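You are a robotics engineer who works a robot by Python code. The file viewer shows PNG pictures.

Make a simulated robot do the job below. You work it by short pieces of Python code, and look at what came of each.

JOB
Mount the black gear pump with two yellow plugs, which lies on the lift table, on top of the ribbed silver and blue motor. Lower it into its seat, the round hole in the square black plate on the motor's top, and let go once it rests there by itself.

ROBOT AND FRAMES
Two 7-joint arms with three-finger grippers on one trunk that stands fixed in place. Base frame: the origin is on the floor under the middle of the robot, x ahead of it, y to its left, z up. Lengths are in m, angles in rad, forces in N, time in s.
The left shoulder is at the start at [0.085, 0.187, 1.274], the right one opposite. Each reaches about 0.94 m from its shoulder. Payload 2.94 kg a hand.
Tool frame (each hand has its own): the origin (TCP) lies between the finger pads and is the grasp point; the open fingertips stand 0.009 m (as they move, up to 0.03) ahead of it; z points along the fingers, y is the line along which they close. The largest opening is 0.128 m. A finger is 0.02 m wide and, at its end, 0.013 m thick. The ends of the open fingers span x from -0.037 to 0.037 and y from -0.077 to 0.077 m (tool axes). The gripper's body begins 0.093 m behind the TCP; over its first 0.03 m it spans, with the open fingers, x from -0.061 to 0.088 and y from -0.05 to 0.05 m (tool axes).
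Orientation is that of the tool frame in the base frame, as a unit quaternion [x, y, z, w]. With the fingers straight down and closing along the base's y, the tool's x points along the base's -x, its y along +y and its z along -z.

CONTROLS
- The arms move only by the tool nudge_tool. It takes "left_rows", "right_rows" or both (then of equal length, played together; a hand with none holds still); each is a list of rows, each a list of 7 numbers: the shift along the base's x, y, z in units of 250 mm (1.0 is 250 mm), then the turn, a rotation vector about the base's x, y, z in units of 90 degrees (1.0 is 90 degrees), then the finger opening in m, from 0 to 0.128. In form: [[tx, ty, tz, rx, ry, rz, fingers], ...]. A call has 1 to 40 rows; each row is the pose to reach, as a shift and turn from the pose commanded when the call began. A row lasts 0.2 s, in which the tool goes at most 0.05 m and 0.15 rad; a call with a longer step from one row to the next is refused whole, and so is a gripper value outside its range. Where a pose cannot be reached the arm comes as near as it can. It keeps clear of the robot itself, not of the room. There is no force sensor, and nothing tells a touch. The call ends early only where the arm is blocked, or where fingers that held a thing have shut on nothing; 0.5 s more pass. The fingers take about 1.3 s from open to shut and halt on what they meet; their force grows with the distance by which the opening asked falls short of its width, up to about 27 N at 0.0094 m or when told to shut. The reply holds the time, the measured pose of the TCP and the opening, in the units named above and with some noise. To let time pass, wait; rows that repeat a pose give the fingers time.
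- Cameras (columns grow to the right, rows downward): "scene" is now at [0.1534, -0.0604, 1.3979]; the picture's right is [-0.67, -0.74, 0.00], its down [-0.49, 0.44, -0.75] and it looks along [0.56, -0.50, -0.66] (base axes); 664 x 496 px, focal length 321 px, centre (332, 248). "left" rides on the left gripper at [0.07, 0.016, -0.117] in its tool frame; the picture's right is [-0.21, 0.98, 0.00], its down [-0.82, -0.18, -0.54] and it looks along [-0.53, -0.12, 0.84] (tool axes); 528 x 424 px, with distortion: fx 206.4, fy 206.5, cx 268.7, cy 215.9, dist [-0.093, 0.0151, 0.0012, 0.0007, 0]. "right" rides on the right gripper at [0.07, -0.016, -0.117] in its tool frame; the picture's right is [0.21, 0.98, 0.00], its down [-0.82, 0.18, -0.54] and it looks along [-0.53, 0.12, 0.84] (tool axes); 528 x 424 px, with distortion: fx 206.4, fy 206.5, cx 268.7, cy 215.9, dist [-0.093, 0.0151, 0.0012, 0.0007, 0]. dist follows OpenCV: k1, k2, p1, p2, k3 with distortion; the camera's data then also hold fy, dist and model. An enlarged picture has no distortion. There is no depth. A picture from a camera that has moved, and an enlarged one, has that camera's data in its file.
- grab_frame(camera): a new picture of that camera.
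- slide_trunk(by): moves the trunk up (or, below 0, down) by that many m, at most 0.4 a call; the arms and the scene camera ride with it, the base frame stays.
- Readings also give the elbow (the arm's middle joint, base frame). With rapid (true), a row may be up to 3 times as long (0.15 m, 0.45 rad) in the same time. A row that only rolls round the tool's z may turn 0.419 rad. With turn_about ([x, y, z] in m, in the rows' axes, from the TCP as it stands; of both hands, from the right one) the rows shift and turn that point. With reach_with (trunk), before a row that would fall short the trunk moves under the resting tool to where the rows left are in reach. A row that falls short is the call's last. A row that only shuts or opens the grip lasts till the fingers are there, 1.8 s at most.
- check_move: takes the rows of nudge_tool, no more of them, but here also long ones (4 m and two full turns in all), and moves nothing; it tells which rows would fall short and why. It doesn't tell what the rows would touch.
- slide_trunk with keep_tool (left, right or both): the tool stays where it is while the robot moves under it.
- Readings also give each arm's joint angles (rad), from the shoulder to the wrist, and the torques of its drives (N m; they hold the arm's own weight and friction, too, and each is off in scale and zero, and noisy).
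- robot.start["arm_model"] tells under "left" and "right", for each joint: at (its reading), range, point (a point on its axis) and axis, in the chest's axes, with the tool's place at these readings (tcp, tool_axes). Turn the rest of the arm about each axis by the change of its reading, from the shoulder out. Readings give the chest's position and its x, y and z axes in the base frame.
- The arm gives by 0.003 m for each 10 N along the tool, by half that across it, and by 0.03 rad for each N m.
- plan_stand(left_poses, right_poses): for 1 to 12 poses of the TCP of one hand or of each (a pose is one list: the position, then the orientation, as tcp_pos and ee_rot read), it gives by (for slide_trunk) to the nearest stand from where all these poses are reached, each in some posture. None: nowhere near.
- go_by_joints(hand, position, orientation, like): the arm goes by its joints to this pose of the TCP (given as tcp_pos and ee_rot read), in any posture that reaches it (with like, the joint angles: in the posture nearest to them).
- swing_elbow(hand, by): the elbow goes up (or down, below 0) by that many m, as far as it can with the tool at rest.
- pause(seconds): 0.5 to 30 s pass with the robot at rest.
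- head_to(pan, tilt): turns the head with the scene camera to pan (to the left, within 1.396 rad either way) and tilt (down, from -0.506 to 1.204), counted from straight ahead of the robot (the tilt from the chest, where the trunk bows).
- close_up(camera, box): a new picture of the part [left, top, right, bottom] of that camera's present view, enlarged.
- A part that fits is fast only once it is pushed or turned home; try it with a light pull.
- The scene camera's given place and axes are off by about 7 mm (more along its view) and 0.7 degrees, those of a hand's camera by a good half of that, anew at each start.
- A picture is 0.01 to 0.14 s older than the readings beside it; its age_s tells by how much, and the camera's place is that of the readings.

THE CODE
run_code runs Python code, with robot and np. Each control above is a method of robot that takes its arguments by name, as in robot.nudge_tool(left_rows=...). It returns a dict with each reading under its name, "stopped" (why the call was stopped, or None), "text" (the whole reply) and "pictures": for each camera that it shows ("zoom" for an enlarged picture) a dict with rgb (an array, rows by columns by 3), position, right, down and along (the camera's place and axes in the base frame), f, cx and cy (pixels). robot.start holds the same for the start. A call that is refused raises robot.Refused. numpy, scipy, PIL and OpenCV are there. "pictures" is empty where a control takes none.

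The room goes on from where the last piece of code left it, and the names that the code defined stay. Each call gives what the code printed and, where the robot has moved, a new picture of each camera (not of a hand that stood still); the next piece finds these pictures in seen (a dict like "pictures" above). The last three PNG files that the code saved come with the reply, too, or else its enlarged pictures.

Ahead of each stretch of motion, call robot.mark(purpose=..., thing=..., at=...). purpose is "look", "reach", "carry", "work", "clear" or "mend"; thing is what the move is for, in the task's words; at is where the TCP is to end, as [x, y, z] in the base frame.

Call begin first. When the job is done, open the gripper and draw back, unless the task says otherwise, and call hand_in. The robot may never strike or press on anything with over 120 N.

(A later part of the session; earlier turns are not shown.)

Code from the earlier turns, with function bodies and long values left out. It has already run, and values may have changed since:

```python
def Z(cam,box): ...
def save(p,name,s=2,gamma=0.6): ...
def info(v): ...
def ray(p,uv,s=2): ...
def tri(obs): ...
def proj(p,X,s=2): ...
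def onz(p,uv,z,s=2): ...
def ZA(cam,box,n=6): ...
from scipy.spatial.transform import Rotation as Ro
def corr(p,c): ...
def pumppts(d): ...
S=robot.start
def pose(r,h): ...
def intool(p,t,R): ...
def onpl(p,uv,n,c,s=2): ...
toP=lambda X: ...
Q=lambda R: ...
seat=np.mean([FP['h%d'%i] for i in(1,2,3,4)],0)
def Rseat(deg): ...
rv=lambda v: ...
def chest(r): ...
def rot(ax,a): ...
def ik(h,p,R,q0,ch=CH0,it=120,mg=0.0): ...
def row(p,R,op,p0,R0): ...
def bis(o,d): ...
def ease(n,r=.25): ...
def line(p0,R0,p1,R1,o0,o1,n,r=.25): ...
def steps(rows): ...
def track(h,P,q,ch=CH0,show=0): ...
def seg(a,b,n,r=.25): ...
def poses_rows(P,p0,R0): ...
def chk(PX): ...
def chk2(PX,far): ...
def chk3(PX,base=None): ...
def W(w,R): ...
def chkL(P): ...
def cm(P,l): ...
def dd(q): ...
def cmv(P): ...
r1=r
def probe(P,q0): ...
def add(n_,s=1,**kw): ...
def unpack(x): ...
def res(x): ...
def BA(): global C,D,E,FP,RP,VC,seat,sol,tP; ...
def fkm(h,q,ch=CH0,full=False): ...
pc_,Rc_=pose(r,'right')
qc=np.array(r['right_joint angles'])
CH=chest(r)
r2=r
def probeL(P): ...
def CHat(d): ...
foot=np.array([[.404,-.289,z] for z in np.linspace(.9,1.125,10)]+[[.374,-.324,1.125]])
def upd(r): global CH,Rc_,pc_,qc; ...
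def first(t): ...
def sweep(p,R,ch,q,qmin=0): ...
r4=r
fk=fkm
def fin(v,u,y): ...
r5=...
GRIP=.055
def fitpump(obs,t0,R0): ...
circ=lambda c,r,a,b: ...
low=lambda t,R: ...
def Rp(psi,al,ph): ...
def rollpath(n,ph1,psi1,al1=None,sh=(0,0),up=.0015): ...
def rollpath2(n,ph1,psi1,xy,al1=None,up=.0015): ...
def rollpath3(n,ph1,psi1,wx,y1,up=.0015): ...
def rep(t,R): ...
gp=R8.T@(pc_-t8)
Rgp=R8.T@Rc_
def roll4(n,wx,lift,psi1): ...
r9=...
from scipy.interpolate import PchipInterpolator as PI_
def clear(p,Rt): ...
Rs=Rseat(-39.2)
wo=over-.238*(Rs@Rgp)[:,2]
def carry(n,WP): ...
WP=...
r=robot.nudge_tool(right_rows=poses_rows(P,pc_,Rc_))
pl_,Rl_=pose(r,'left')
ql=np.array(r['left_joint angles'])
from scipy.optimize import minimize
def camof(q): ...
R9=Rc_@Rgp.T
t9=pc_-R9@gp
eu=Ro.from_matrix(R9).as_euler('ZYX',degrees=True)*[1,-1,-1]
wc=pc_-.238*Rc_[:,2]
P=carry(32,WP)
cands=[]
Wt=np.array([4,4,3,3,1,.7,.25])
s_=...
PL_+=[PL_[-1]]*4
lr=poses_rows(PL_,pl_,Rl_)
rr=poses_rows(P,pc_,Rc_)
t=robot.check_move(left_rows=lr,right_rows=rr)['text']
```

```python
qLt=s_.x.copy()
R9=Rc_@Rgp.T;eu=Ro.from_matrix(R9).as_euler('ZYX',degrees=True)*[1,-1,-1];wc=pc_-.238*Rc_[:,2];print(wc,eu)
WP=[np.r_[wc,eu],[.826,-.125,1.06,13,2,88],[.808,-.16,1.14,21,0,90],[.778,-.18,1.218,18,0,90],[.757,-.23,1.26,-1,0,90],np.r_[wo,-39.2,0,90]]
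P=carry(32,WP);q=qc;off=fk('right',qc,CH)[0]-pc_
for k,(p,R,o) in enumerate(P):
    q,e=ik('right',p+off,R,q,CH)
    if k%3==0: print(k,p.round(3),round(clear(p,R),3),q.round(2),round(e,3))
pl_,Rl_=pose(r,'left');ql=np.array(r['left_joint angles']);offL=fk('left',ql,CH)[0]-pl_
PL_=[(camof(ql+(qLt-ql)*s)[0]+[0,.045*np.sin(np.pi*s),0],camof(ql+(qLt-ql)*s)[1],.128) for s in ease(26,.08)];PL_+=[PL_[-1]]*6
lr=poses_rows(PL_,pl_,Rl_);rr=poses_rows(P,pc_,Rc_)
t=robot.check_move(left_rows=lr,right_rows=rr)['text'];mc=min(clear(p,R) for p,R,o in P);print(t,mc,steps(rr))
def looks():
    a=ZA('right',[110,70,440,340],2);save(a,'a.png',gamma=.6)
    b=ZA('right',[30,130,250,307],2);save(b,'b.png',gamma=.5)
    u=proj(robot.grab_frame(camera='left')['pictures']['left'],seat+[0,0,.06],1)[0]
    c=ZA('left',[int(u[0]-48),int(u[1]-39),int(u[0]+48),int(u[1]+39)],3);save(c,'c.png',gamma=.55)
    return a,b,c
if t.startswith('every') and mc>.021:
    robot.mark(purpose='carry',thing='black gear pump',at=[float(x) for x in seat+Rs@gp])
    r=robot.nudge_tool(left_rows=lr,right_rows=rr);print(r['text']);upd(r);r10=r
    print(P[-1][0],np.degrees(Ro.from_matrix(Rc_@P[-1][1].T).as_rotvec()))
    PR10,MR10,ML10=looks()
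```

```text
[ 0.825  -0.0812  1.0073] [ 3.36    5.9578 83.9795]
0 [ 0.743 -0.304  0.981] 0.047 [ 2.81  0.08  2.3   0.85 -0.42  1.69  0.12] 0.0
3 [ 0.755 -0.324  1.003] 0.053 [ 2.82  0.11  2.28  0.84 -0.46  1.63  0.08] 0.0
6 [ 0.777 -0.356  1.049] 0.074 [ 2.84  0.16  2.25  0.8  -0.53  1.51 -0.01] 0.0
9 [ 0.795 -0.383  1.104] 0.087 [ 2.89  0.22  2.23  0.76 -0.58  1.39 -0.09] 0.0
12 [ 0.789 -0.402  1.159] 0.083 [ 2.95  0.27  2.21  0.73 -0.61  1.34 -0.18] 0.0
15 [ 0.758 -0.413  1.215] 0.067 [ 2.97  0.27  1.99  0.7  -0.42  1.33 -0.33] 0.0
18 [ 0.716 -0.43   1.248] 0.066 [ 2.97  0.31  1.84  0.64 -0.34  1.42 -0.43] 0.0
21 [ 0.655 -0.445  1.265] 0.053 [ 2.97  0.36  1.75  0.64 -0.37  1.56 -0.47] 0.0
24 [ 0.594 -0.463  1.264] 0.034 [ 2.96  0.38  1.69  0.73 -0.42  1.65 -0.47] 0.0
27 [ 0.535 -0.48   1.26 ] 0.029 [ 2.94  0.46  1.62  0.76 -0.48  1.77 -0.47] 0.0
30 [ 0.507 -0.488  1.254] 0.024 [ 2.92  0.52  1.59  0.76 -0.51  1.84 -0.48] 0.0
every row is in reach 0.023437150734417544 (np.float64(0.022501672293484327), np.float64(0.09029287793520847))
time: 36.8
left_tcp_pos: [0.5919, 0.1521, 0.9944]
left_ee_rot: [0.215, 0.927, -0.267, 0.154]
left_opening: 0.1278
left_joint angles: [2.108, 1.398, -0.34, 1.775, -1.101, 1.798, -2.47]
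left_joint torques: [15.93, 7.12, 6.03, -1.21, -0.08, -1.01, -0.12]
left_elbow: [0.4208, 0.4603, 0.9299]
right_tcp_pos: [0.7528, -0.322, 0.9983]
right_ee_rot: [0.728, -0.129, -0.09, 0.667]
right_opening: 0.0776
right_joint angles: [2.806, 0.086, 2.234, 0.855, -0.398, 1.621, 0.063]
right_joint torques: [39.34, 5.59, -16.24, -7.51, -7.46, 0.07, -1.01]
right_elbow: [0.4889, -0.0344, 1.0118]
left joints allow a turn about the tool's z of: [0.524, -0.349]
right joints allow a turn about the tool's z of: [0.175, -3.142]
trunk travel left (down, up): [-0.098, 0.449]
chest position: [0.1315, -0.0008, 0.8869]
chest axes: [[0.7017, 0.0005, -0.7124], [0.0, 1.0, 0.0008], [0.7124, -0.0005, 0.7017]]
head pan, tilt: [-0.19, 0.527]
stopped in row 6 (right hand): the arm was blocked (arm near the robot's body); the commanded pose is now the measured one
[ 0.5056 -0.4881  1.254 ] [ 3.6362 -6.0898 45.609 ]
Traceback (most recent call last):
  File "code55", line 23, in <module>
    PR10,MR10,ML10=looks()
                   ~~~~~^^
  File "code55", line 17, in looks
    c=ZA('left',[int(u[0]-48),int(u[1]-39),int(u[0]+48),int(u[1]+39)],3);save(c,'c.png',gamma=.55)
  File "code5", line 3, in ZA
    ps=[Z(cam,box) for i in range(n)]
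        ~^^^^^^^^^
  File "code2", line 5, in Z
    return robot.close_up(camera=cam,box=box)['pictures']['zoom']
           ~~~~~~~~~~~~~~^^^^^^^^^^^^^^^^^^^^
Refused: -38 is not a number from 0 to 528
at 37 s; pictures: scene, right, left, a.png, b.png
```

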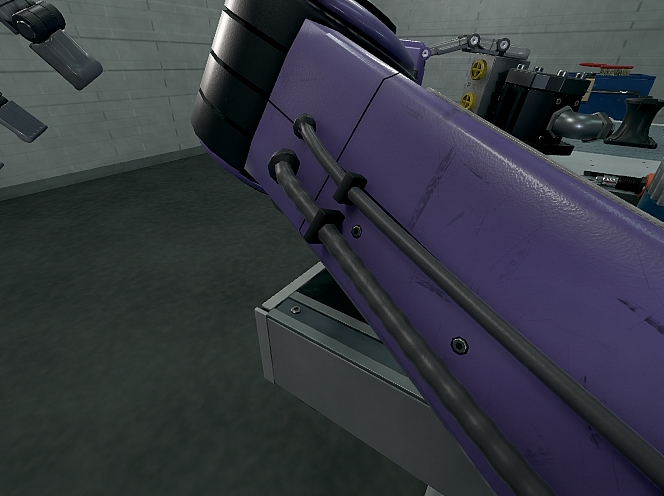

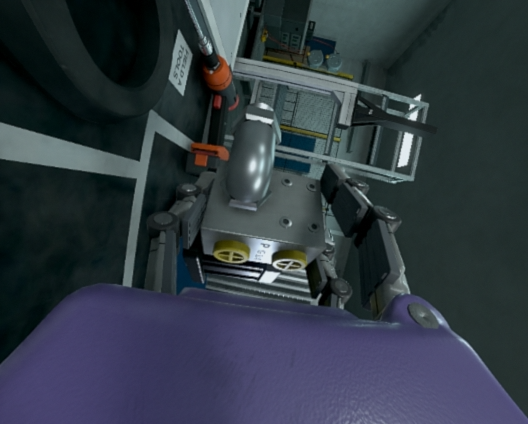

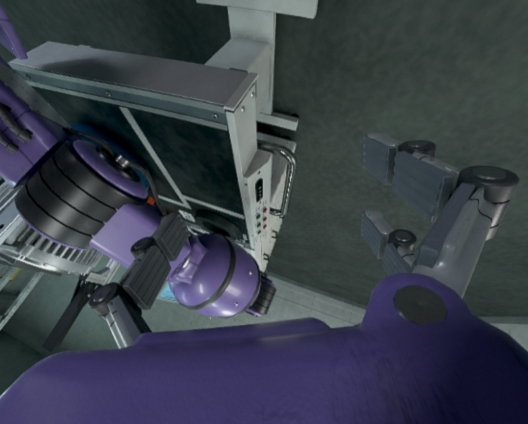

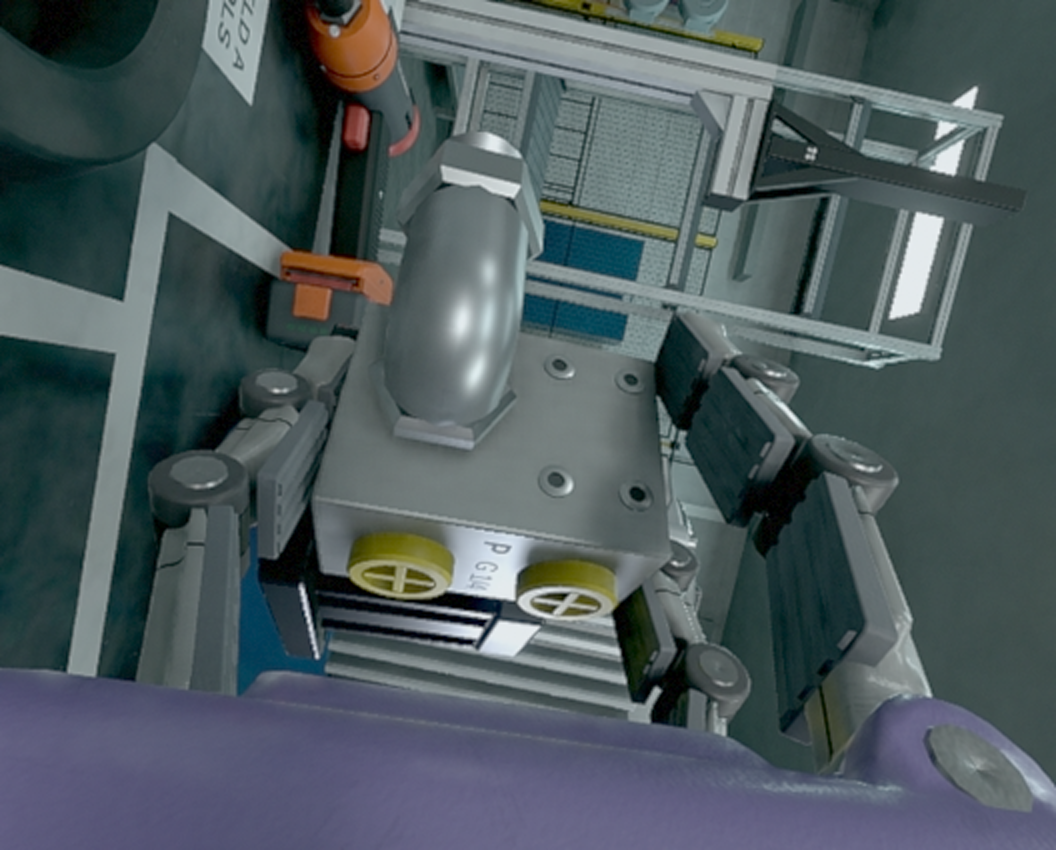

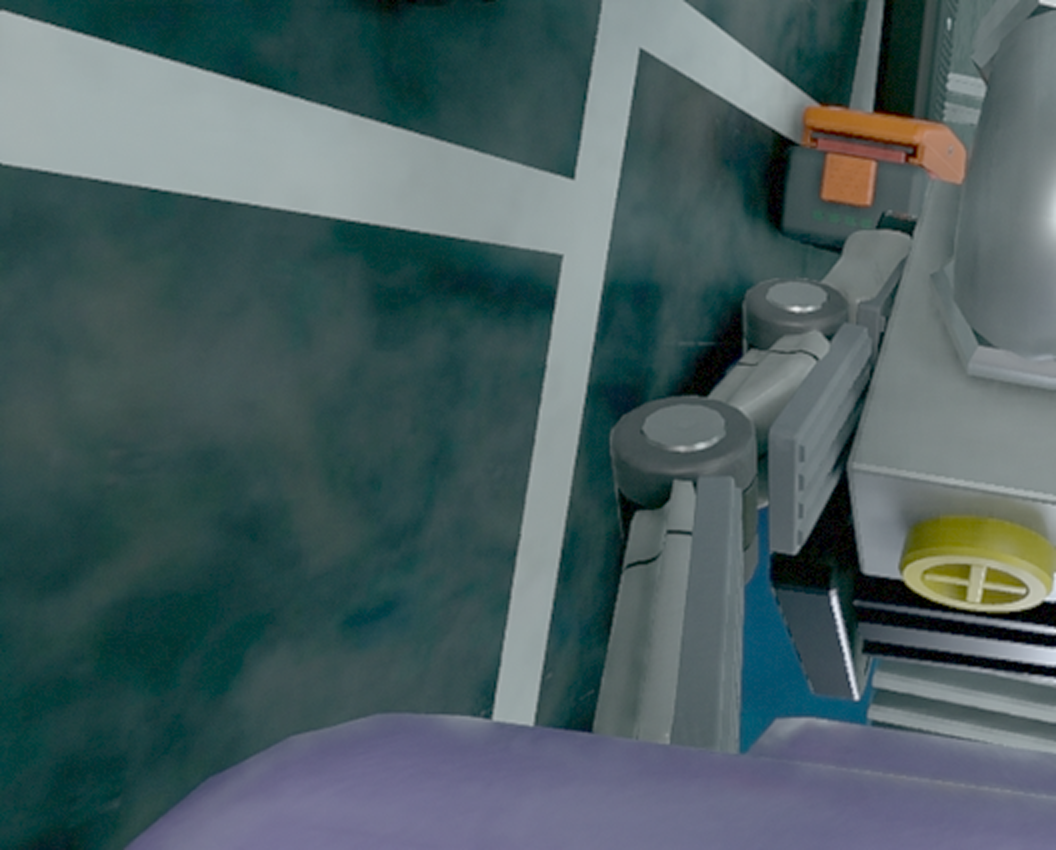

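```python
R9=Rc_@Rgp.T;eu=Ro.from_matrix(R9).as_euler('ZYX',degrees=True)*[1,-1,-1];wc=pc_-.238*Rc_[:,2];print(wc,eu)
WP=[np.r_[wc,eu],[.832,-.185,1.07,13,2,88],[.812,-.23,1.15,18,0,90],[.783,-.25,1.218,14,0,90],[.756,-.28,1.26,-4,0,90],np.r_[wo,-39.2,0,90]]
def carry(n,WP):
    WP=np.array(WP,float);Pp=[w[:3]+.238*(Rp(*w[3:])@Rgp)[:,2] for w in WP]
    u=np.r_[0,np.cumsum(np.linalg.norm(np.diff(Pp,axis=0),axis=1))];f=PI_(u/u[-1],WP)
    t=(np.arange(n)+.5)/n;v=np.minimum(1,np.minimum(t/.07,(1-t)/.35));s=np.cumsum(v)/v.sum()
    return [(w[:3]+.238*(Rp(*w[3:])@Rgp)[:,2],Rp(*w[3:])@Rgp,GRIP) for w in f(s)]
P=carry(25,WP);q=qc;off=fk('right',qc,CH)[0]-pc_
for k,(p,R,o) in enumerate(P):
    q,e=ik('right',p+off,R,q,CH)
    if k%2==0: print(k,p.round(3),round(clear(p,R),3),q.round(2),round(e,3))
pl_,Rl_=pose(r,'left');ql=np.array(r['left_joint angles']);offL=fk('left',ql,CH)[0]-pl_
PL_=[(camof(ql+(qLt-ql)*s)[0]+[0,.05*np.sin(np.pi*s),0],camof(ql+(qLt-ql)*s)[1],.128) for s in ease(18,.08)];PL_+=[PL_[-1]]*7
lr=poses_rows(PL_,pl_,Rl_);rr=poses_rows(P,pc_,Rc_)
t=robot.check_move(left_rows=lr,right_rows=rr)['text'];mc=min(clear(p,R) for p,R,o in P);print(t,mc,steps(rr),steps(lr))
if t.startswith('every') and mc>.021:
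    robot.mark(purpose='carry',thing='black gear pump',at=[float(x) for x in seat+Rs@gp])
    r=robot.nudge_tool(left_rows=lr,right_rows=rr);print(r['text']);upd(r);r10=r
    print(P[-1][0],np.degrees(Ro.from_matrix(Rc_@P[-1][1].T).as_rotvec()))
    if not r['stopped']: PR10,MR10,ML10=looks()
```

```text
[ 0.825  -0.0963  1.0206] [ 6.2576  4.6858 84.9203]
0 [ 0.756 -0.33   1.001] 0.052 [ 2.8   0.1   2.23  0.85 -0.41  1.61  0.06] 0.0
2 [ 0.772 -0.375  1.026] 0.063 [ 2.8   0.18  2.2   0.81 -0.45  1.51  0.01] 0.0
4 [ 0.784 -0.415  1.06 ] 0.071 [ 2.81  0.26  2.18  0.75 -0.49  1.44 -0.05] 0.0
6 [ 0.792 -0.446  1.107] 0.084 [ 2.84  0.32  2.15  0.7  -0.53  1.36 -0.12] 0.0
8 [ 0.785 -0.467  1.157] 0.086 [ 2.9   0.38  2.13  0.65 -0.56  1.31 -0.2 ] 0.0
10 [ 0.756 -0.48   1.206] 0.069 [ 2.96  0.42  2.11  0.62 -0.58  1.34 -0.28] 0.0
12 [ 0.717 -0.489  1.24 ] 0.06 [ 2.97  0.43  1.95  0.59 -0.46  1.4  -0.38] 0.0
14 [ 0.663 -0.49   1.263] 0.057 [ 2.97  0.45  1.82  0.56 -0.42  1.53 -0.44] 0.0
16 [ 0.606 -0.49   1.265] 0.039 [ 2.97  0.44  1.74  0.66 -0.45  1.62 -0.45] 0.0
18 [ 0.56  -0.492  1.263] 0.032 [ 2.96  0.46  1.69  0.72 -0.49  1.71 -0.45] 0.0
20 [ 0.529 -0.491  1.259] 0.028 [ 2.94  0.49  1.65  0.75 -0.52  1.79 -0.46] 0.0
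22 [ 0.511 -0.489  1.255] 0.025 [ 2.93  0.51  1.63  0.76 -0.53  1.84 -0.46] 0.0
24 [ 0.506 -0.488  1.254] 0.023 [ 2.93  0.52  1.62  0.77 -0.54  1.86 -0.46] 0.0
every row is in reach 0.023437150734417544 (np.float64(0.030011049819387275), np.float64(0.10425804335986615)) (np.float64(0.01609546999709287), np.float64(0.11462888837741987))
time: 38.6
left_tcp_pos: [0.5872, 0.1578, 1.0486]
left_ee_rot: [0.054, 0.896, -0.432, 0.084]
left_opening: 0.1278
left_joint angles: [2.044, 1.442, -0.241, 1.665, -0.899, 1.66, -2.175]
left_joint torques: [15.94, 7.44, 5.95, -1.07, 0.32, -1.12, -0.11]
left_elbow: [0.4046, 0.472, 0.925]
right_tcp_pos: [0.7856, -0.4211, 1.0635]
right_ee_rot: [0.716, -0.072, -0.062, 0.692]
right_opening: 0.0776
right_joint angles: [2.805, 0.253, 2.128, 0.757, -0.44, 1.405, -0.087]
right_joint torques: [39.3, 2.32, -16.65, -8.69, -7.59, -0.89, -0.96]
right_elbow: [0.506, -0.0953, 1.0315]
left joints allow a turn about the tool's z of: [1.047, -0.349]
right joints allow a turn about the tool's z of: [0.175, -2.967]
trunk travel left (down, up): [-0.098, 0.449]
chest position: [0.1318, -0.0011, 0.8868]
chest axes: [[0.7014, 0.0008, -0.7127], [0.0, 1.0, 0.0011], [0.7127, -0.0008, 0.7014]]
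head pan, tilt: [-0.19, 0.527]
stopped in row 7 (right hand): the arm was blocked (arm near the robot's body); the commanded pose is now the measured one
[ 0.5056 -0.4881  1.254 ] [ 2.3443 -2.3711 52.5996]
at 39 s; pictures: scene, right, left
```

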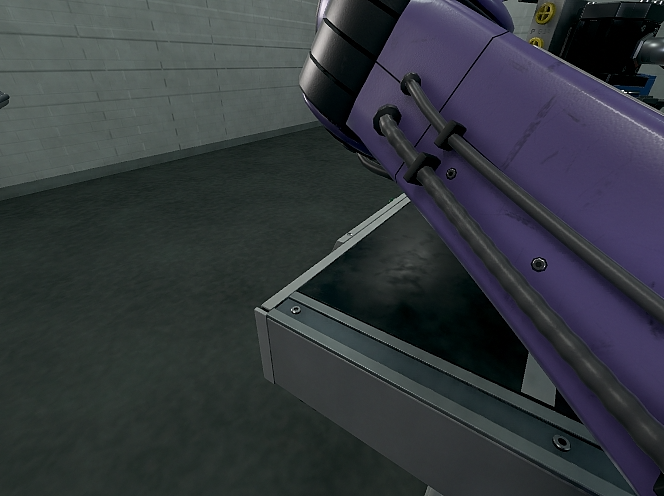

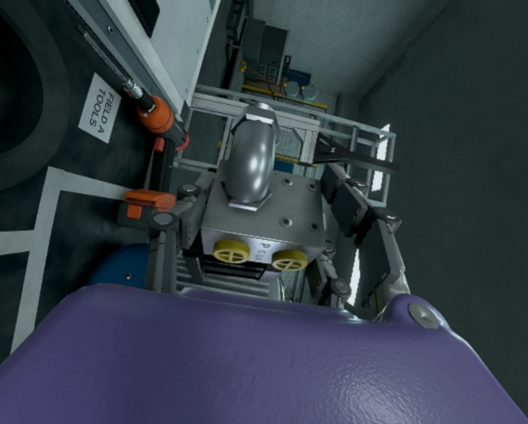

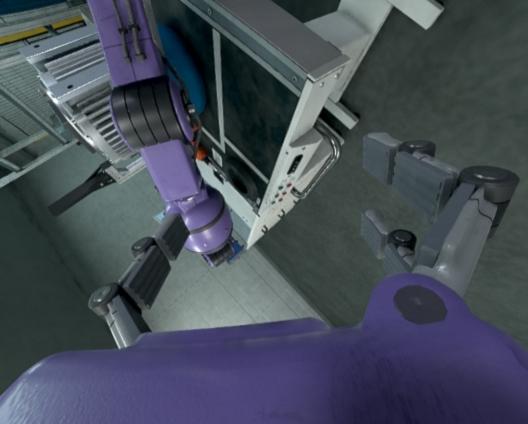

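```python
def go_on(WPrest,n,nl):
    global r,P,pl_,Rl_,ql,offL
    eu=Ro.from_matrix(Rc_@Rgp.T).as_euler('ZYX',degrees=True)*[1,-1,-1];wc=pc_-.238*Rc_[:,2];print(wc,eu)
    P=carry(n,[np.r_[wc,eu]]+WPrest);q=qc;off=fk('right',qc,CH)[0]-pc_
    for k,(p,R,o) in enumerate(P):
        q,e=ik('right',p+off,R,q,CH)
        if k%2==0: print(k,p.round(3),round(clear(p,R),3),q.round(2),round(e,3))
    pl_,Rl_=pose(r,'left');ql=np.array(r['left_joint angles']);offL=fk('left',ql,CH)[0]-pl_
    PL_=[(camof(ql+(qLt-ql)*s)[0]+[0,.025*np.sin(np.pi*s),0],camof(ql+(qLt-ql)*s)[1],.128) for s in ease(nl,.1)];PL_+=[PL_[-1]]*(n-nl)
    lr=poses_rows(PL_,pl_,Rl_);rr=poses_rows(P,pc_,Rc_)
    t=robot.check_move(left_rows=lr,right_rows=rr)['text'];mc=min(clear(p,R) for p,R,o in P);print(t,mc,steps(rr),steps(lr))
    if t.startswith('every') and mc>.021:
        robot.mark(purpose='carry',thing='black gear pump',at=[float(x) for x in seat+Rs@gp])
        r=robot.nudge_tool(left_rows=lr,right_rows=rr);print(r['text']);upd(r)
        print(P[-1][0],np.degrees(Ro.from_matrix(Rc_@P[-1][1].T).as_rotvec()))
        return not r['stopped']
if go_on([[.808,-.205,1.16,17,0,90],[.782,-.23,1.225,13,0,90],[.755,-.275,1.265,-5,0,90],np.r_[wo+[0,0,.005],-39.2,0,90]],20,14):
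    r10=r;PR10,MR10,ML10=looks()
```

```text
[ 0.8304 -0.1875  1.0719] [13.373   1.7255 87.2828]
0 [ 0.787 -0.423  1.074] 0.075 [ 2.81  0.26  2.12  0.75 -0.45  1.4  -0.1 ] 0.0
2 [ 0.786 -0.432  1.128] 0.077 [ 2.86  0.29  2.1   0.71 -0.49  1.35 -0.17] 0.0
4 [ 0.774 -0.444  1.176] 0.067 [ 2.92  0.34  2.08  0.66 -0.51  1.35 -0.25] 0.0
6 [ 0.744 -0.459  1.221] 0.064 [ 2.97  0.39  2.05  0.6  -0.53  1.39 -0.33] 0.0
8 [ 0.705 -0.473  1.25 ] 0.062 [ 2.97  0.42  1.9   0.57 -0.43  1.45 -0.41] 0.0
10 [ 0.652 -0.481  1.269] 0.057 [ 2.97  0.45  1.78  0.56 -0.41  1.57 -0.47] 0.0
12 [ 0.598 -0.488  1.27 ] 0.04 [ 2.97  0.45  1.71  0.65 -0.44  1.65 -0.47] 0.0
14 [ 0.55  -0.491  1.267] 0.036 [ 2.95  0.48  1.66  0.7  -0.49  1.74 -0.47] 0.0
16 [ 0.521 -0.49   1.263] 0.032 [ 2.94  0.51  1.62  0.73 -0.52  1.81 -0.48] 0.0
18 [ 0.507 -0.488  1.259] 0.029 [ 2.93  0.53  1.6   0.74 -0.53  1.86 -0.48] 0.0
every row is in reach 0.028437150734417438 (np.float64(0.028596233570457402), np.float64(0.10676451020147908)) (np.float64(0.015111765579662989), np.float64(0.1108216719445386))
time: 39.4
left_tcp_pos: [0.5856, 0.1579, 1.0492]
left_ee_rot: [0.05, 0.895, -0.436, 0.083]
left_opening: 0.1278
left_joint angles: [2.037, 1.445, -0.234, 1.669, -0.895, 1.651, -2.164]
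left_joint torques: [15.79, 7.62, 5.97, -1.5, 0.27, -1.24, -0.19]
left_elbow: [0.4019, 0.4731, 0.923]
right_tcp_pos: [0.7842, -0.4223, 1.0646]
right_ee_rot: [0.715, -0.069, -0.062, 0.693]
right_opening: 0.0776
right_joint angles: [2.806, 0.244, 2.117, 0.771, -0.435, 1.393, -0.089]
right_joint torques: [38.55, 3.02, -16.42, -8.97, -7.48, -0.85, -1.06]
right_elbow: [0.5035, -0.0917, 1.029]
left joints allow a turn about the tool's z of: [1.047, -0.349]
right joints allow a turn about the tool's z of: [0.175, -2.967]
trunk travel left (down, up): [-0.098, 0.449]
chest position: [0.1318, -0.001, 0.8868]
chest axes: [[0.7015, 0.0007, -0.7127], [0.0, 1.0, 0.0009], [0.7127, -0.0007, 0.7015]]
head pan, tilt: [-0.19, 0.527]
stopped in row 2 (right hand): the arm was blocked (arm near the robot's body); the commanded pose is now the measured one
[ 0.5056 -0.4881  1.259 ] [ 2.3363 -2.0674 52.8408]
at 39 s; pictures: scene
```

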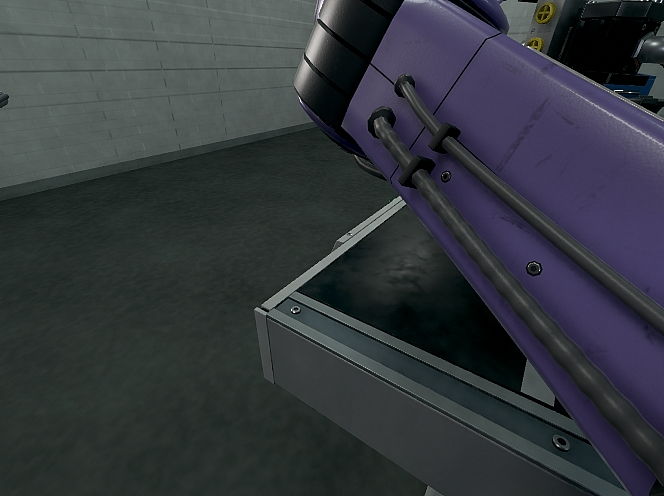

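```python
def q1probe():
    for sg in (1,-1):
        P=[]
        for s in np.linspace(0,1,9)[1:]:
            q=qc.copy();q[3]+=(.3-qc[3])*s;t_,R_=fk('right',q,CH);P.append((t_-off,R_,GRIP))
        for s in range(1,16 if sg>0 else 31):
            q_=q.copy();q_[0]+=sg*.012*s;t_,R_=fk('right',q_,CH);P.append((t_-off,R_,GRIP))
        t=cmv(P);print(sg,t[:t.find(';')])
off=fk('right',qc,CH)[0]-pc_
q1probe()
robot.mark(purpose='mend',thing='black gear pump',at=[float(x) for x in pc_])
r=robot.head_to(pan=-0.15,tilt=0.85);print(r['text']);upd(r)
q1probe()
```

```text
1 every row is in reac
-1 right hand would fall short: row 13, 14, 15, 16, 17, 18, 19, 20, 21, 22, 23, 24, 25, 26, 27, 28, 29, 30, 31, 32, 33, 34, 35, 36, 37, 38 (row 13: the arm would meet the robot's body
time: 40.6
left_tcp_pos: [0.5851, 0.1578, 1.0496]
left_ee_rot: [0.05, 0.895, -0.436, 0.083]
left_opening: 0.1278
left_joint angles: [2.037, 1.445, -0.234, 1.669, -0.895, 1.651, -2.164]
left_joint torques: [15.31, 7.93, 5.63, -1.3, 0.26, -1.33, -0.16]
left_elbow: [0.4019, 0.4731, 0.923]
right_tcp_pos: [0.7838, -0.4228, 1.0646]
right_ee_rot: [0.715, -0.069, -0.062, 0.693]
right_opening: 0.0776
right_joint angles: [2.806, 0.244, 2.117, 0.773, -0.435, 1.391, -0.089]
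right_joint torques: [38.9, 2.81, -17.01, -8.95, -7.47, -0.78, -1.01]
right_elbow: [0.5035, -0.0917, 1.029]
trunk travel left (down, up): [-0.098, 0.449]
chest position: [0.1314, -0.0011, 0.8869]
chest axes: [[0.7018, 0.0007, -0.7124], [0.0, 1.0, 0.001], [0.7124, -0.0007, 0.7018]]
head pan, tilt: [-0.15, 0.85]
1 right hand would fall short: row 20 (row 20: the arm would meet the robot's body
-1 right hand would fall short: row 13, 14, 15, 16, 17, 18, 19, 20, 21, 22, 23, 24, 25, 26, 27, 28, 29, 30, 31, 32, 33, 34, 35, 36, 37, 38 (row 13: the arm would meet the robot's body
at 41 s; pictures: scene
```

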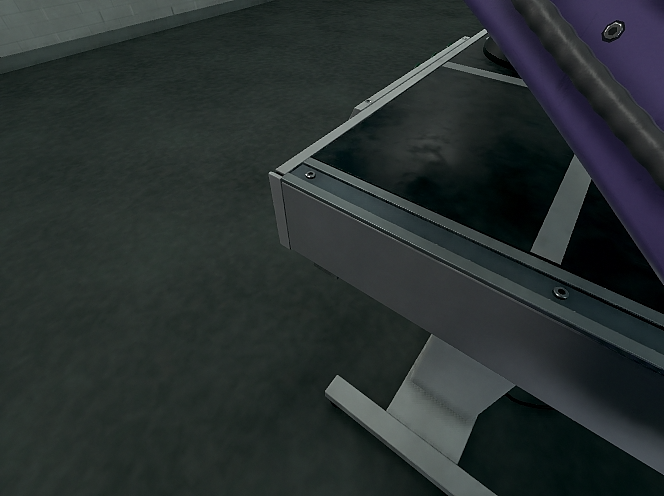

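```python
from scipy.optimize import nnls
def basis(h,q,ch):
    t,R,P,A=fk(h,q,ch,True);com=t+R@Rgp.T@(np.array([.015,-.04,.003])-gp)
    pts=[((P[1]+P[3])/2,3),(P[3],3),((P[3]+P[5])/2,4),(P[5],5),(t-R[:,2]*.12,7),(com,7)]
    return np.array([np.einsum('ij,ij->i',A,np.cross(p-P,[0,0,9.81]))*(np.arange(7)<k) for p,k in pts]).T
Bs=[];ys=[]
for rd,ld in ((S,0),(r1,0),(r2,0),(r4,0),(r5,0),(r9,1),(r,1)):
    B=basis('right',rd['right_joint angles'],chest(rd));B[:,-1]*=ld;Bs.append(B);ys.append(rd['right_joint torques'])
ms,_=nnls(np.concatenate(Bs),np.concatenate(ys));print(ms)
for B,y in zip(Bs,ys):print((B@ms).round(1),(y-B@ms).round(1))
def show(P,ch=None,step=2):
    q=qc
    for k,(p,R,o) in enumerate(P):
        q,e=ik('right',p+off,R,q,CH)
        if k%step==0 or k==len(P)-1: print(k,p.round(3),round(clear(p,R),3),q.round(3),round(e,3),(basis('right',q,CH)@ms)[[0,2,4]].round(1))
eu=Ro.from_matrix(Rc_@Rgp.T).as_euler('ZYX',degrees=True)*[1,-1,-1];wc=pc_-.238*Rc_[:,2]
for W2 in ([.775,-.26,1.06,22,0,90],[.76,-.33,1.07,20,0,90],[.74,-.42,1.08,10,0,90]):
    P=carry(12,[np.r_[wc,eu],W2]);show(P,step=4);print(cmv(P)[:100])
P=carry(12,[np.r_[wc,eu],[.782,-.23,1.225,13,0,90],np.r_[wo,-39.2,0,90]]);show(P)
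```

```text
[0.     3.2773 0.     1.2921 1.6473 2.0885]
[13.   1.1 -5.4 -7.1  0.   0.  -0. ] [ 0.7  0.4  0.4 -0.6 -0.  -0.1 -0.1]
[26.2  3.1 -6.3 -7.5 -0.   0.  -0. ] [ 0.3  0.1 -0.2 -0.4  0.1 -0.2 -0.1]
[25.1  3.2 -9.8 -4.4  0.  -0.   0. ] [-0.5  0.2  0.4 -0.5  0.1 -0.2 -0.1]
[27.5  1.4 -6.1 -5.  -0.1  0.3 -0. ] [-0.3  0.8  0.6 -0.7  0.1 -0.1 -0. ]
[28.1  2.4 -7.2 -4.7 -0.2  0.3 -0. ] [-0.1  0.3  0.3 -0.4  0.  -0.3 -0.1]
[ 38.8   5.3 -14.9  -7.8  -6.8   1.7  -0.9] [-0.3 -0.2 -0.2 -0.5 -0.1 -0.1  0. ]
[ 39.    2.  -16.9  -8.3  -7.6  -0.7  -1. ] [-0.1  0.8 -0.1 -0.6  0.1 -0.1 -0. ]
0 [ 0.783 -0.428  1.065] 0.071 [ 2.811  0.239  2.116  0.799 -0.438  1.365 -0.084] 0.0 [ 38.9 -17.2  -7.6]
4 [ 0.775 -0.46   1.065] 0.073 [ 2.844  0.209  2.101  0.978 -0.469  1.171 -0.039] 0.0 [ 37.8 -19.1  -7.3]
8 [ 0.768 -0.49   1.065] 0.083 [ 2.862  0.197  2.079  1.11  -0.503  1.     0.005] 0.0 [ 36.8 -20.4  -6.9]
11 [ 0.766 -0.498  1.065] 0.088 [ 2.864  0.195  2.071  1.142 -0.513  0.954  0.018] 0.0 [ 36.5 -20.7  -6.7]
every row is in reach
0 [ 0.781 -0.432  1.065] 0.069 [ 2.813  0.243  2.114  0.806 -0.44   1.357 -0.083] 0.0 [ 38.8 -17.3  -7.6]
4 [ 0.764 -0.493  1.07 ] 0.073 [ 2.849  0.252  2.084  0.999 -0.482  1.125 -0.037] 0.0 [ 36.9 -19.2  -7.2]
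8 [ 0.747 -0.551  1.074] 0.094 [ 2.862  0.291  2.044  1.116 -0.527  0.928  0.004] 0.0 [ 35.3 -20.4  -6.6]
11 [ 0.742 -0.567  1.075] 0.099 [ 2.862  0.305  2.031  1.14  -0.54   0.877  0.016] 0.0 [ 34.8 -20.7  -6.4]
every row is in reach
0 [ 0.777 -0.437  1.066] 0.066 [ 2.815  0.248  2.111  0.814 -0.441  1.355 -0.082] 0.0 [ 38.6 -17.3  -7.6]
4 [ 0.734 -0.533  1.074] 0.059 [ 2.848  0.312  2.057  1.012 -0.494  1.133 -0.038] 0.0 [ 35.4 -19.1  -7.3]
8 [ 0.693 -0.625  1.083] 0.088 [ 2.848  0.432  1.997  1.071 -0.542  0.974 -0.011] 0.0 [ 32.4 -19.8  -6.8]
11 [ 0.681 -0.651  1.085] 0.101 [ 2.845  0.474  1.98   1.069 -0.555  0.938 -0.006] 0.0 [ 31.6 -19.9  -6.7]
every row is in reach
0 [ 0.777 -0.425  1.098] 0.065 [ 2.84   0.264  2.102  0.741 -0.452  1.404 -0.139] 0.0 [ 38.6 -16.4  -7.5]
2 [ 0.754 -0.443  1.194] 0.049 [ 2.926  0.361  2.056  0.594 -0.501  1.437 -0.296] 0.0 [ 36.7 -14.1  -7.3]
4 [ 0.727 -0.471  1.234] 0.06 [ 2.967  0.388  1.96   0.613 -0.456  1.386 -0.366] 0.0 [ 34.9 -14.1  -7.1]
6 [ 0.652 -0.499  1.247] 0.039 [ 2.967  0.396  1.81   0.718 -0.421  1.458 -0.396] 0.0 [ 31.9 -14.6  -7. ]
8 [ 0.555 -0.502  1.253] 0.022 [ 2.954  0.46   1.701  0.761 -0.496  1.69  -0.423] 0.0 [ 28.5 -13.5  -6.7]
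10 [ 0.511 -0.49   1.254] 0.023 [ 2.936  0.512  1.636  0.761 -0.545  1.844 -0.456] 0.0 [ 27.1 -12.5  -6.3]
11 [ 0.506 -0.488  1.254] 0.023 [ 2.934  0.519  1.628  0.759 -0.552  1.864 -0.462] 0.0 [ 26.9 -12.3  -6.2]
at 41 s; pictures: scene
```

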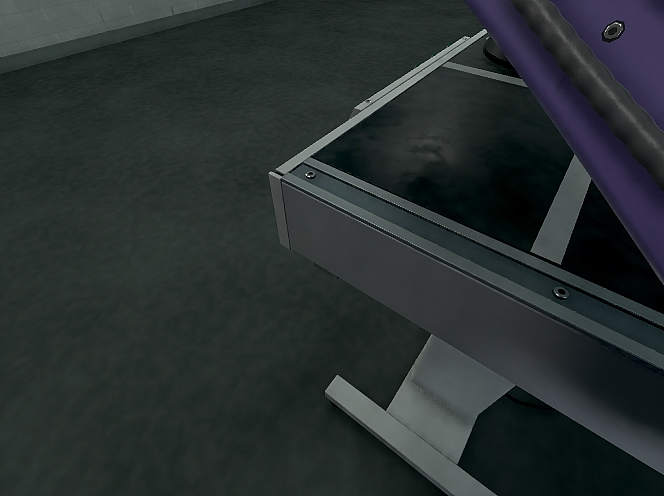

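```python
def carry(n,WP):
    WP=np.array(WP,float);Pp=[w[:3]+.238*(Rp(*w[3:])@Rgp)[:,2] for w in WP]
    u=np.r_[0,np.cumsum(np.linalg.norm(np.diff(Pp,axis=0),axis=1))];f=PI_(u/u[-1],WP)
    v=np.interp((np.arange(n)+.5)/n,*PROF);s=np.cumsum(v)/v.sum()
    return [(w[:3]+.238*(Rp(*w[3:])@Rgp)[:,2],Rp(*w[3:])@Rgp,GRIP) for w in f(s)]
PROF=([0,.1,.3,.55,.8,1],[1,4,7,12,22,0])
if go_on([[.812,-.212,1.11,13.5,1,88],[.791,-.24,1.17,13.5,0,90],[.773,-.265,1.23,9,0,90],[.753,-.295,1.264,-6,0,90],np.r_[wo+[0,0,.005],-39.2,0,90]],40,30):
    r10=r;PR10,MR10,ML10=looks()
```

```text
[ 0.8277 -0.189   1.0722] [13.62    1.4466 87.3598]
0 [ 0.783 -0.423  1.066] 0.071 [ 2.81  0.25  2.12  0.77 -0.44  1.39 -0.09] 0.0
2 [ 0.782 -0.426  1.07 ] 0.069 [ 2.81  0.25  2.11  0.78 -0.44  1.39 -0.1 ] 0.0
4 [ 0.779 -0.43   1.076] 0.067 [ 2.82  0.25  2.11  0.78 -0.44  1.38 -0.1 ] 0.0
6 [ 0.776 -0.434  1.084] 0.064 [ 2.83  0.26  2.11  0.79 -0.45  1.37 -0.11] 0.0
8 [ 0.772 -0.44   1.093] 0.061 [ 2.85  0.26  2.1   0.8  -0.45  1.36 -0.12] 0.0
10 [ 0.768 -0.445  1.104] 0.058 [ 2.86  0.27  2.09  0.8  -0.46  1.35 -0.14] 0.0
12 [ 0.764 -0.451  1.117] 0.055 [ 2.88  0.28  2.08  0.8  -0.47  1.34 -0.15] 0.0
14 [ 0.759 -0.457  1.131] 0.051 [ 2.89  0.29  2.07  0.8  -0.48  1.33 -0.17] 0.0
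16 [ 0.754 -0.463  1.148] 0.048 [ 2.91  0.3   2.06  0.79 -0.5   1.32 -0.19] 0.0
18 [ 0.749 -0.47   1.166] 0.045 [ 2.92  0.32  2.05  0.77 -0.51  1.31 -0.21] 0.0
20 [ 0.743 -0.478  1.185] 0.044 [ 2.94  0.35  2.04  0.74 -0.52  1.31 -0.24] 0.0
22 [ 0.731 -0.485  1.207] 0.049 [ 2.96  0.38  2.03  0.69 -0.52  1.35 -0.29] 0.0
24 [ 0.715 -0.493  1.23 ] 0.051 [ 2.97  0.42  1.97  0.63 -0.49  1.39 -0.35] 0.0
26 [ 0.692 -0.499  1.249] 0.058 [ 2.97  0.45  1.89  0.58 -0.45  1.44 -0.4 ] 0.0
28 [ 0.657 -0.5    1.265] 0.058 [ 2.97  0.48  1.81  0.53 -0.43  1.54 -0.45] 0.0
30 [ 0.616 -0.501  1.269] 0.046 [ 2.97  0.48  1.75  0.59 -0.45  1.62 -0.46] 0.0
32 [ 0.572 -0.5    1.268] 0.037 [ 2.96  0.49  1.7   0.65 -0.48  1.7  -0.46] 0.0
34 [ 0.538 -0.496  1.265] 0.035 [ 2.95  0.51  1.66  0.69 -0.51  1.78 -0.47] 0.0
36 [ 0.517 -0.491  1.262] 0.031 [ 2.94  0.52  1.63  0.72 -0.54  1.84 -0.48] 0.0
38 [ 0.507 -0.488  1.259] 0.029 [ 2.94  0.53  1.62  0.73 -0.55  1.87 -0.48] 0.0
every row is in reach 0.028437150734417438 (np.float64(0.02243895215915891), np.float64(0.09052011286694234)) (np.float64(0.007067993002249362), np.float64(0.05165002252078865))
time: 41.6
left_tcp_pos: [0.5855, 0.1559, 1.0529]
left_ee_rot: [0.046, 0.892, -0.442, 0.082]
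left_opening: 0.1278
left_joint angles: [2.035, 1.445, -0.23, 1.667, -0.89, 1.644, -2.154]
left_joint torques: [15.52, 8.57, 5.81, -1.85, 0.25, -1.3, -0.29]
left_elbow: [0.4021, 0.4746, 0.9258]
right_tcp_pos: [0.7842, -0.4225, 1.0658]
right_ee_rot: [0.715, -0.069, -0.061, 0.693]
right_opening: 0.0776
right_joint angles: [2.806, 0.246, 2.114, 0.773, -0.433, 1.389, -0.091]
right_joint torques: [38.87, 2.84, -16.93, -8.69, -7.59, -0.94, -1.01]
right_elbow: [0.5031, -0.0906, 1.0282]
left joints allow a turn about the tool's z of: [1.047, -0.349]
right joints allow a turn about the tool's z of: [0.175, -1.571]
trunk travel left (down, up): [-0.098, 0.449]
chest position: [0.1315, -0.0011, 0.8869]
chest axes: [[0.7017, 0.0007, -0.7124], [0.0, 1.0, 0.0011], [0.7124, -0.0007, 0.7017]]
head pan, tilt: [-0.15, 0.85]
stopped in row 3 (right hand): the arm was blocked (arm near the robot's body); the commanded pose is now the measured one
[ 0.5056 -0.4881  1.259 ] [ 2.2929 -2.1384 52.9222]
at 42 s; pictures: scene
```

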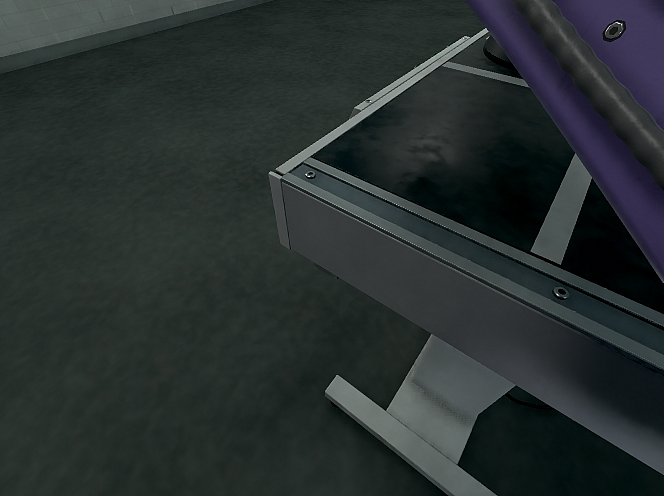

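```python
eu=Ro.from_matrix(Rc_@Rgp.T).as_euler('ZYX',degrees=True)*[1,-1,-1];wc=pc_-.238*Rc_[:,2];off=fk('right',qc,CH)[0]-pc_
def show(P,step=2):
    q=qc
    for k,(p,R,o) in enumerate(P):
        q,e=ik('right',p+off,R,q,CH)
        if k%step==0 or k==len(P)-1:
            Pj=fk('right',q,CH,True)[2];arm=np.r_[np.linspace(Pj[1],Pj[3],20),np.linspace(Pj[3],Pj[5],20)];rr_=np.linalg.norm(arm[:,:2]-seat[:2],axis=1)
            print(k,p.round(3),round(clear(p,R),3),q.round(3),round(e,3),(basis('right',q,CH)@ms)[[0,2,4]].round(1),np.linalg.norm(arm[:,None]-foot[None],axis=2).min().round(3),np.hypot(rr_-.125,np.maximum(arm[:,2]-1.139,0)).min().round(3))
PROF=([0,.1,.8,1],[3,20,20,0])
WR=[[.807,-.28,1.055,11,1,88],[.773,-.365,1.055,6,0,89],[.757,-.39,1.11,4,0,90],[.738,-.385,1.2,2,0,90],[.722,-.378,1.255,-12,0,90],np.r_[wo+[0,0,.005],-39.2,0,90]]
P=carry(36,[np.r_[wc,eu]]+WR);show(P);print(cmv(P))
```

```text
0 [ 0.783 -0.427  1.065] 0.071 [ 2.806  0.248  2.113  0.784 -0.434  1.378 -0.086] 0.0 [ 38.9 -17.1  -7.6] 0.159 0.202
2 [ 0.777 -0.449  1.059] 0.067 [ 2.804  0.261  2.107  0.829 -0.44   1.331 -0.068] 0.0 [ 38.5 -17.6  -7.5] 0.157 0.2
4 [ 0.765 -0.482  1.052] 0.062 [ 2.8    0.284  2.094  0.89  -0.451  1.267 -0.044] 0.0 [ 37.6 -18.3  -7.5] 0.151 0.195
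6 [ 0.751 -0.515  1.051] 0.061 [ 2.799  0.315  2.078  0.934 -0.464  1.215 -0.03 ] 0.0 [ 36.7 -18.7  -7.4] 0.145 0.189
8 [ 0.731 -0.549  1.053] 0.06 [ 2.801  0.352  2.057  0.977 -0.481  1.169 -0.021] 0.0 [ 35.5 -19.1  -7.3] 0.137 0.181
10 [ 0.709 -0.579  1.055] 0.062 [ 2.802  0.385  2.034  1.017 -0.497  1.131 -0.012] 0.0 [ 34.2 -19.4  -7.3] 0.13 0.167
12 [ 0.692 -0.598  1.062] 0.06 [ 2.808  0.411  2.014  1.036 -0.509  1.109 -0.009] 0.0 [ 33.2 -19.5  -7.2] 0.124 0.153
14 [ 0.679 -0.612  1.099] 0.06 [ 2.846  0.454  1.985  0.99  -0.527  1.124 -0.059] 0.0 [ 32.3 -18.8  -7.2] 0.115 0.137
16 [ 0.668 -0.612  1.134] 0.052 [ 2.893  0.475  1.965  0.95  -0.54   1.151 -0.115] 0.0 [ 31.5 -18.   -7.3] 0.111 0.129
18 [ 0.659 -0.609  1.171] 0.043 [ 2.939  0.496  1.948  0.893 -0.551  1.188 -0.18 ] 0.0 [ 30.8 -17.   -7.3] 0.107 0.121
20 [ 0.648 -0.605  1.204] 0.034 [ 2.967  0.515  1.908  0.831 -0.532  1.227 -0.252] 0.0 [ 30.1 -16.1  -7.2] 0.101 0.115
22 [ 0.628 -0.596  1.232] 0.041 [ 2.967  0.525  1.811  0.773 -0.457  1.293 -0.337] 0.0 [ 29.4 -15.5  -7.1] 0.098 0.111
24 [ 0.598 -0.581  1.255] 0.049 [ 2.967  0.538  1.726  0.721 -0.422  1.406 -0.404] 0.0 [ 28.5 -14.7  -7. ] 0.094 0.109
26 [ 0.572 -0.563  1.26 ] 0.039 [ 2.963  0.536  1.689  0.72  -0.437  1.509 -0.421] 0.0 [ 27.9 -14.1  -6.9] 0.095 0.109
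28 [ 0.546 -0.541  1.26 ] 0.029 [ 2.951  0.53   1.654  0.733 -0.459  1.622 -0.435] 0.0 [ 27.4 -13.6  -6.8] 0.096 0.11
30 [ 0.525 -0.517  1.26 ] 0.029 [ 2.938  0.528  1.621  0.738 -0.483  1.732 -0.455] 0.0 [ 27.1 -13.   -6.5] 0.096 0.11
32 [ 0.512 -0.499  1.259] 0.029 [ 2.928  0.53   1.596  0.738 -0.503  1.812 -0.475] 0.0 [ 26.9 -12.5  -6.3] 0.096 0.11
34 [ 0.506 -0.489  1.259] 0.028 [ 2.922  0.531  1.583  0.737 -0.515  1.854 -0.487] 0.0 [ 26.9 -12.3  -6.1] 0.096 0.109
35 [ 0.506 -0.488  1.259] 0.028 [ 2.922  0.532  1.581  0.737 -0.516  1.859 -0.489] 0.0 [ 26.9 -12.2  -6.1] 0.096 0.109
every row is in reach
at 42 s; pictures: scene
```

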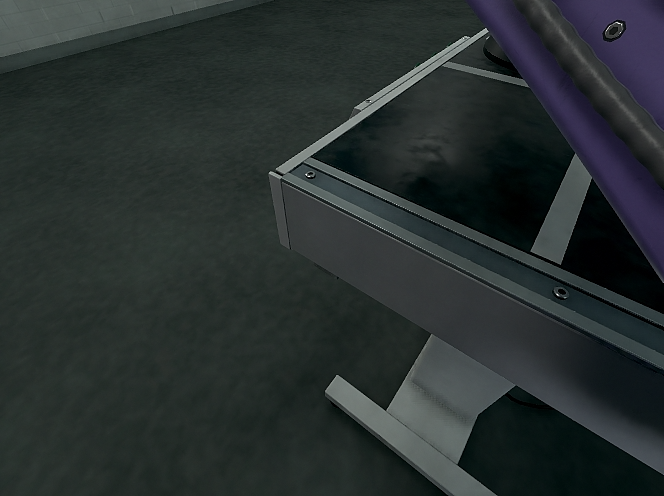

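```python
WR=[[.816,-.275,1.062,11,1,88],[.788,-.355,1.067,5,0,89],[.772,-.375,1.12,3,0,90],[.748,-.378,1.205,1,0,90],[.725,-.378,1.256,-13,0,90],np.r_[wo+[0,0,.005],-39.2,0,90]]
P=carry(34,[np.r_[wc,eu]]+WR);show(P[:16],1)
if go_on(WR,34,22):
    r10=r;PR10,MR10,ML10=looks()
```

```text
0 [ 0.784 -0.428  1.065] 0.071 [ 2.805  0.251  2.113  0.779 -0.434  1.379 -0.087] 0.0 [ 38.9 -17.   -7.6] 0.159 0.202
1 [ 0.782 -0.437  1.063] 0.07 [ 2.803  0.261  2.11   0.789 -0.436  1.363 -0.082] 0.0 [ 38.8 -17.2  -7.6] 0.157 0.2
2 [ 0.779 -0.452  1.061] 0.069 [ 2.799  0.275  2.106  0.804 -0.44   1.34  -0.075] 0.0 [ 38.5 -17.4  -7.6] 0.153 0.197
3 [ 0.775 -0.469  1.059] 0.068 [ 2.795  0.294  2.099  0.822 -0.446  1.313 -0.067] 0.0 [ 38.2 -17.6  -7.5] 0.149 0.193
4 [ 0.769 -0.487  1.058] 0.067 [ 2.792  0.313  2.092  0.838 -0.452  1.29  -0.061] 0.0 [ 37.8 -17.8  -7.5] 0.145 0.189
5 [ 0.763 -0.503  1.057] 0.066 [ 2.79   0.333  2.084  0.85  -0.458  1.27  -0.057] 0.0 [ 37.3 -18.   -7.5] 0.141 0.185
6 [ 0.755 -0.52   1.058] 0.066 [ 2.789  0.354  2.075  0.861 -0.465  1.253 -0.055] 0.0 [ 36.8 -18.1  -7.5] 0.136 0.18
7 [ 0.744 -0.538  1.06 ] 0.064 [ 2.789  0.375  2.064  0.878 -0.473  1.237 -0.053] 0.0 [ 36.2 -18.2  -7.5] 0.132 0.175
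8 [ 0.732 -0.554  1.062] 0.062 [ 2.791  0.395  2.052  0.895 -0.481  1.224 -0.051] 0.0 [ 35.5 -18.4  -7.4] 0.127 0.17
9 [ 0.72  -0.569  1.065] 0.06 [ 2.793  0.412  2.04   0.912 -0.488  1.213 -0.05 ] 0.0 [ 34.9 -18.5  -7.4] 0.123 0.166
10 [ 0.71  -0.579  1.068] 0.059 [ 2.796  0.423  2.03   0.929 -0.495  1.204 -0.047] 0.0 [ 34.3 -18.6  -7.4] 0.121 0.162
11 [ 0.703 -0.586  1.076] 0.058 [ 2.806  0.434  2.019  0.932 -0.502  1.2   -0.053] 0.0 [ 33.9 -18.5  -7.4] 0.119 0.156
12 [ 0.696 -0.592  1.094] 0.057 [ 2.824  0.453  2.005  0.914 -0.511  1.206 -0.075] 0.0 [ 33.4 -18.2  -7.4] 0.115 0.149
13 [ 0.689 -0.596  1.114] 0.054 [ 2.846  0.472  1.991  0.887 -0.521  1.218 -0.104] 0.0 [ 32.9 -17.8  -7.4] 0.11 0.142
14 [ 0.683 -0.597  1.132] 0.05 [ 2.868  0.484  1.98   0.868 -0.528  1.23  -0.131] 0.0 [ 32.5 -17.4  -7.4] 0.109 0.137
15 [ 0.677 -0.597  1.15 ] 0.045 [ 2.892  0.495  1.97   0.847 -0.535  1.242 -0.161] 0.0 [ 32.1 -17.   -7.4] 0.106 0.132
[ 0.8277 -0.1886  1.0734] [13.7001  1.5244 87.3869]
0 [ 0.784 -0.428  1.065] 0.071 [ 2.8   0.25  2.11  0.78 -0.43  1.38 -0.09] 0.0
2 [ 0.779 -0.452  1.061] 0.069 [ 2.8   0.28  2.11  0.8  -0.44  1.34 -0.08] 0.0
4 [ 0.769 -0.487  1.058] 0.067 [ 2.79  0.31  2.09  0.84 -0.45  1.29 -0.06] 0.0
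6 [ 0.755 -0.52   1.058] 0.066 [ 2.79  0.35  2.07  0.86 -0.46  1.25 -0.05] 0.0
8 [ 0.732 -0.554  1.062] 0.062 [ 2.79  0.39  2.05  0.9  -0.48  1.22 -0.05] 0.0
10 [ 0.71  -0.579  1.068] 0.059 [ 2.8   0.42  2.03  0.93 -0.49  1.2  -0.05] 0.0
12 [ 0.696 -0.592  1.094] 0.057 [ 2.82  0.45  2.    0.91 -0.51  1.21 -0.07] 0.0
14 [ 0.683 -0.597  1.132] 0.05 [ 2.87  0.48  1.98  0.87 -0.53  1.23 -0.13] 0.0
16 [ 0.671 -0.598  1.168] 0.041 [ 2.91  0.51  1.96  0.82 -0.54  1.26 -0.19] 0.0
18 [ 0.658 -0.597  1.203] 0.032 [ 2.96  0.54  1.94  0.76 -0.55  1.29 -0.26] 0.0
20 [ 0.638 -0.593  1.229] 0.039 [ 2.97  0.55  1.86  0.72 -0.5   1.34 -0.33] 0.0
22 [ 0.606 -0.581  1.253] 0.05 [ 2.97  0.56  1.76  0.68 -0.45  1.43 -0.4 ] 0.0
24 [ 0.576 -0.564  1.261] 0.041 [ 2.97  0.55  1.71  0.69 -0.45  1.52 -0.42] 0.0
26 [ 0.549 -0.543  1.261] 0.03 [ 2.96  0.54  1.67  0.71 -0.47  1.62 -0.43] 0.0
28 [ 0.526 -0.519  1.26 ] 0.03 [ 2.95  0.53  1.64  0.73 -0.5   1.73 -0.45] 0.0
30 [ 0.513 -0.5    1.26 ] 0.029 [ 2.93  0.53  1.61  0.74 -0.52  1.81 -0.47] 0.0
32 [ 0.506 -0.489  1.259] 0.029 [ 2.93  0.53  1.6   0.74 -0.53  1.86 -0.48] 0.0
every row is in reach 0.028437150734417438 (np.float64(0.02181487343198396), np.float64(0.07320315184583855)) (np.float64(0.009497119384174694), np.float64(0.06957991645664069))
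time: 49.9
left_tcp_pos: [0.5673, 0.1304, 1.2302]
left_ee_rot: [0.259, -0.61, 0.669, 0.336]
left_opening: 0.1278
left_joint angles: [2.079, 1.407, -0.236, 1.55, -0.415, 1.124, -1.241]
left_joint torques: [16.73, 7.65, 4.34, -0.47, 0.81, -1.59, -0.15]
left_elbow: [0.4161, 0.4662, 0.9219]
right_tcp_pos: [0.5055, -0.4884, 1.2619]
right_ee_rot: [0.595, -0.367, -0.376, 0.608]
right_opening: 0.0776
right_joint angles: [2.833, 0.553, 1.325, 0.714, -0.279, 1.824, -0.611]
right_joint torques: [27.06, -2.9, -12.15, -4.5, -5.74, -4.44, -1.01]
right_elbow: [0.4957, -0.2001, 1.0692]
left joints allow a turn about the tool's z of: [2.094, -0.175]
right joints allow a turn about the tool's z of: [0.0, -1.396]
trunk travel left (down, up): [-0.098, 0.449]
chest position: [0.1323, -0.0017, 0.8833]
chest axes: [[0.7007, 0.0008, -0.7135], [0.0, 1.0, 0.0011], [0.7135, -0.0008, 0.7007]]
head pan, tilt: [-0.15, 0.85]
[ 0.5056 -0.4881  1.259 ] [0.1609 0.1989 0.0742]
at 50 s; pictures: scene, right, left, a.png, b.png, c.png
```

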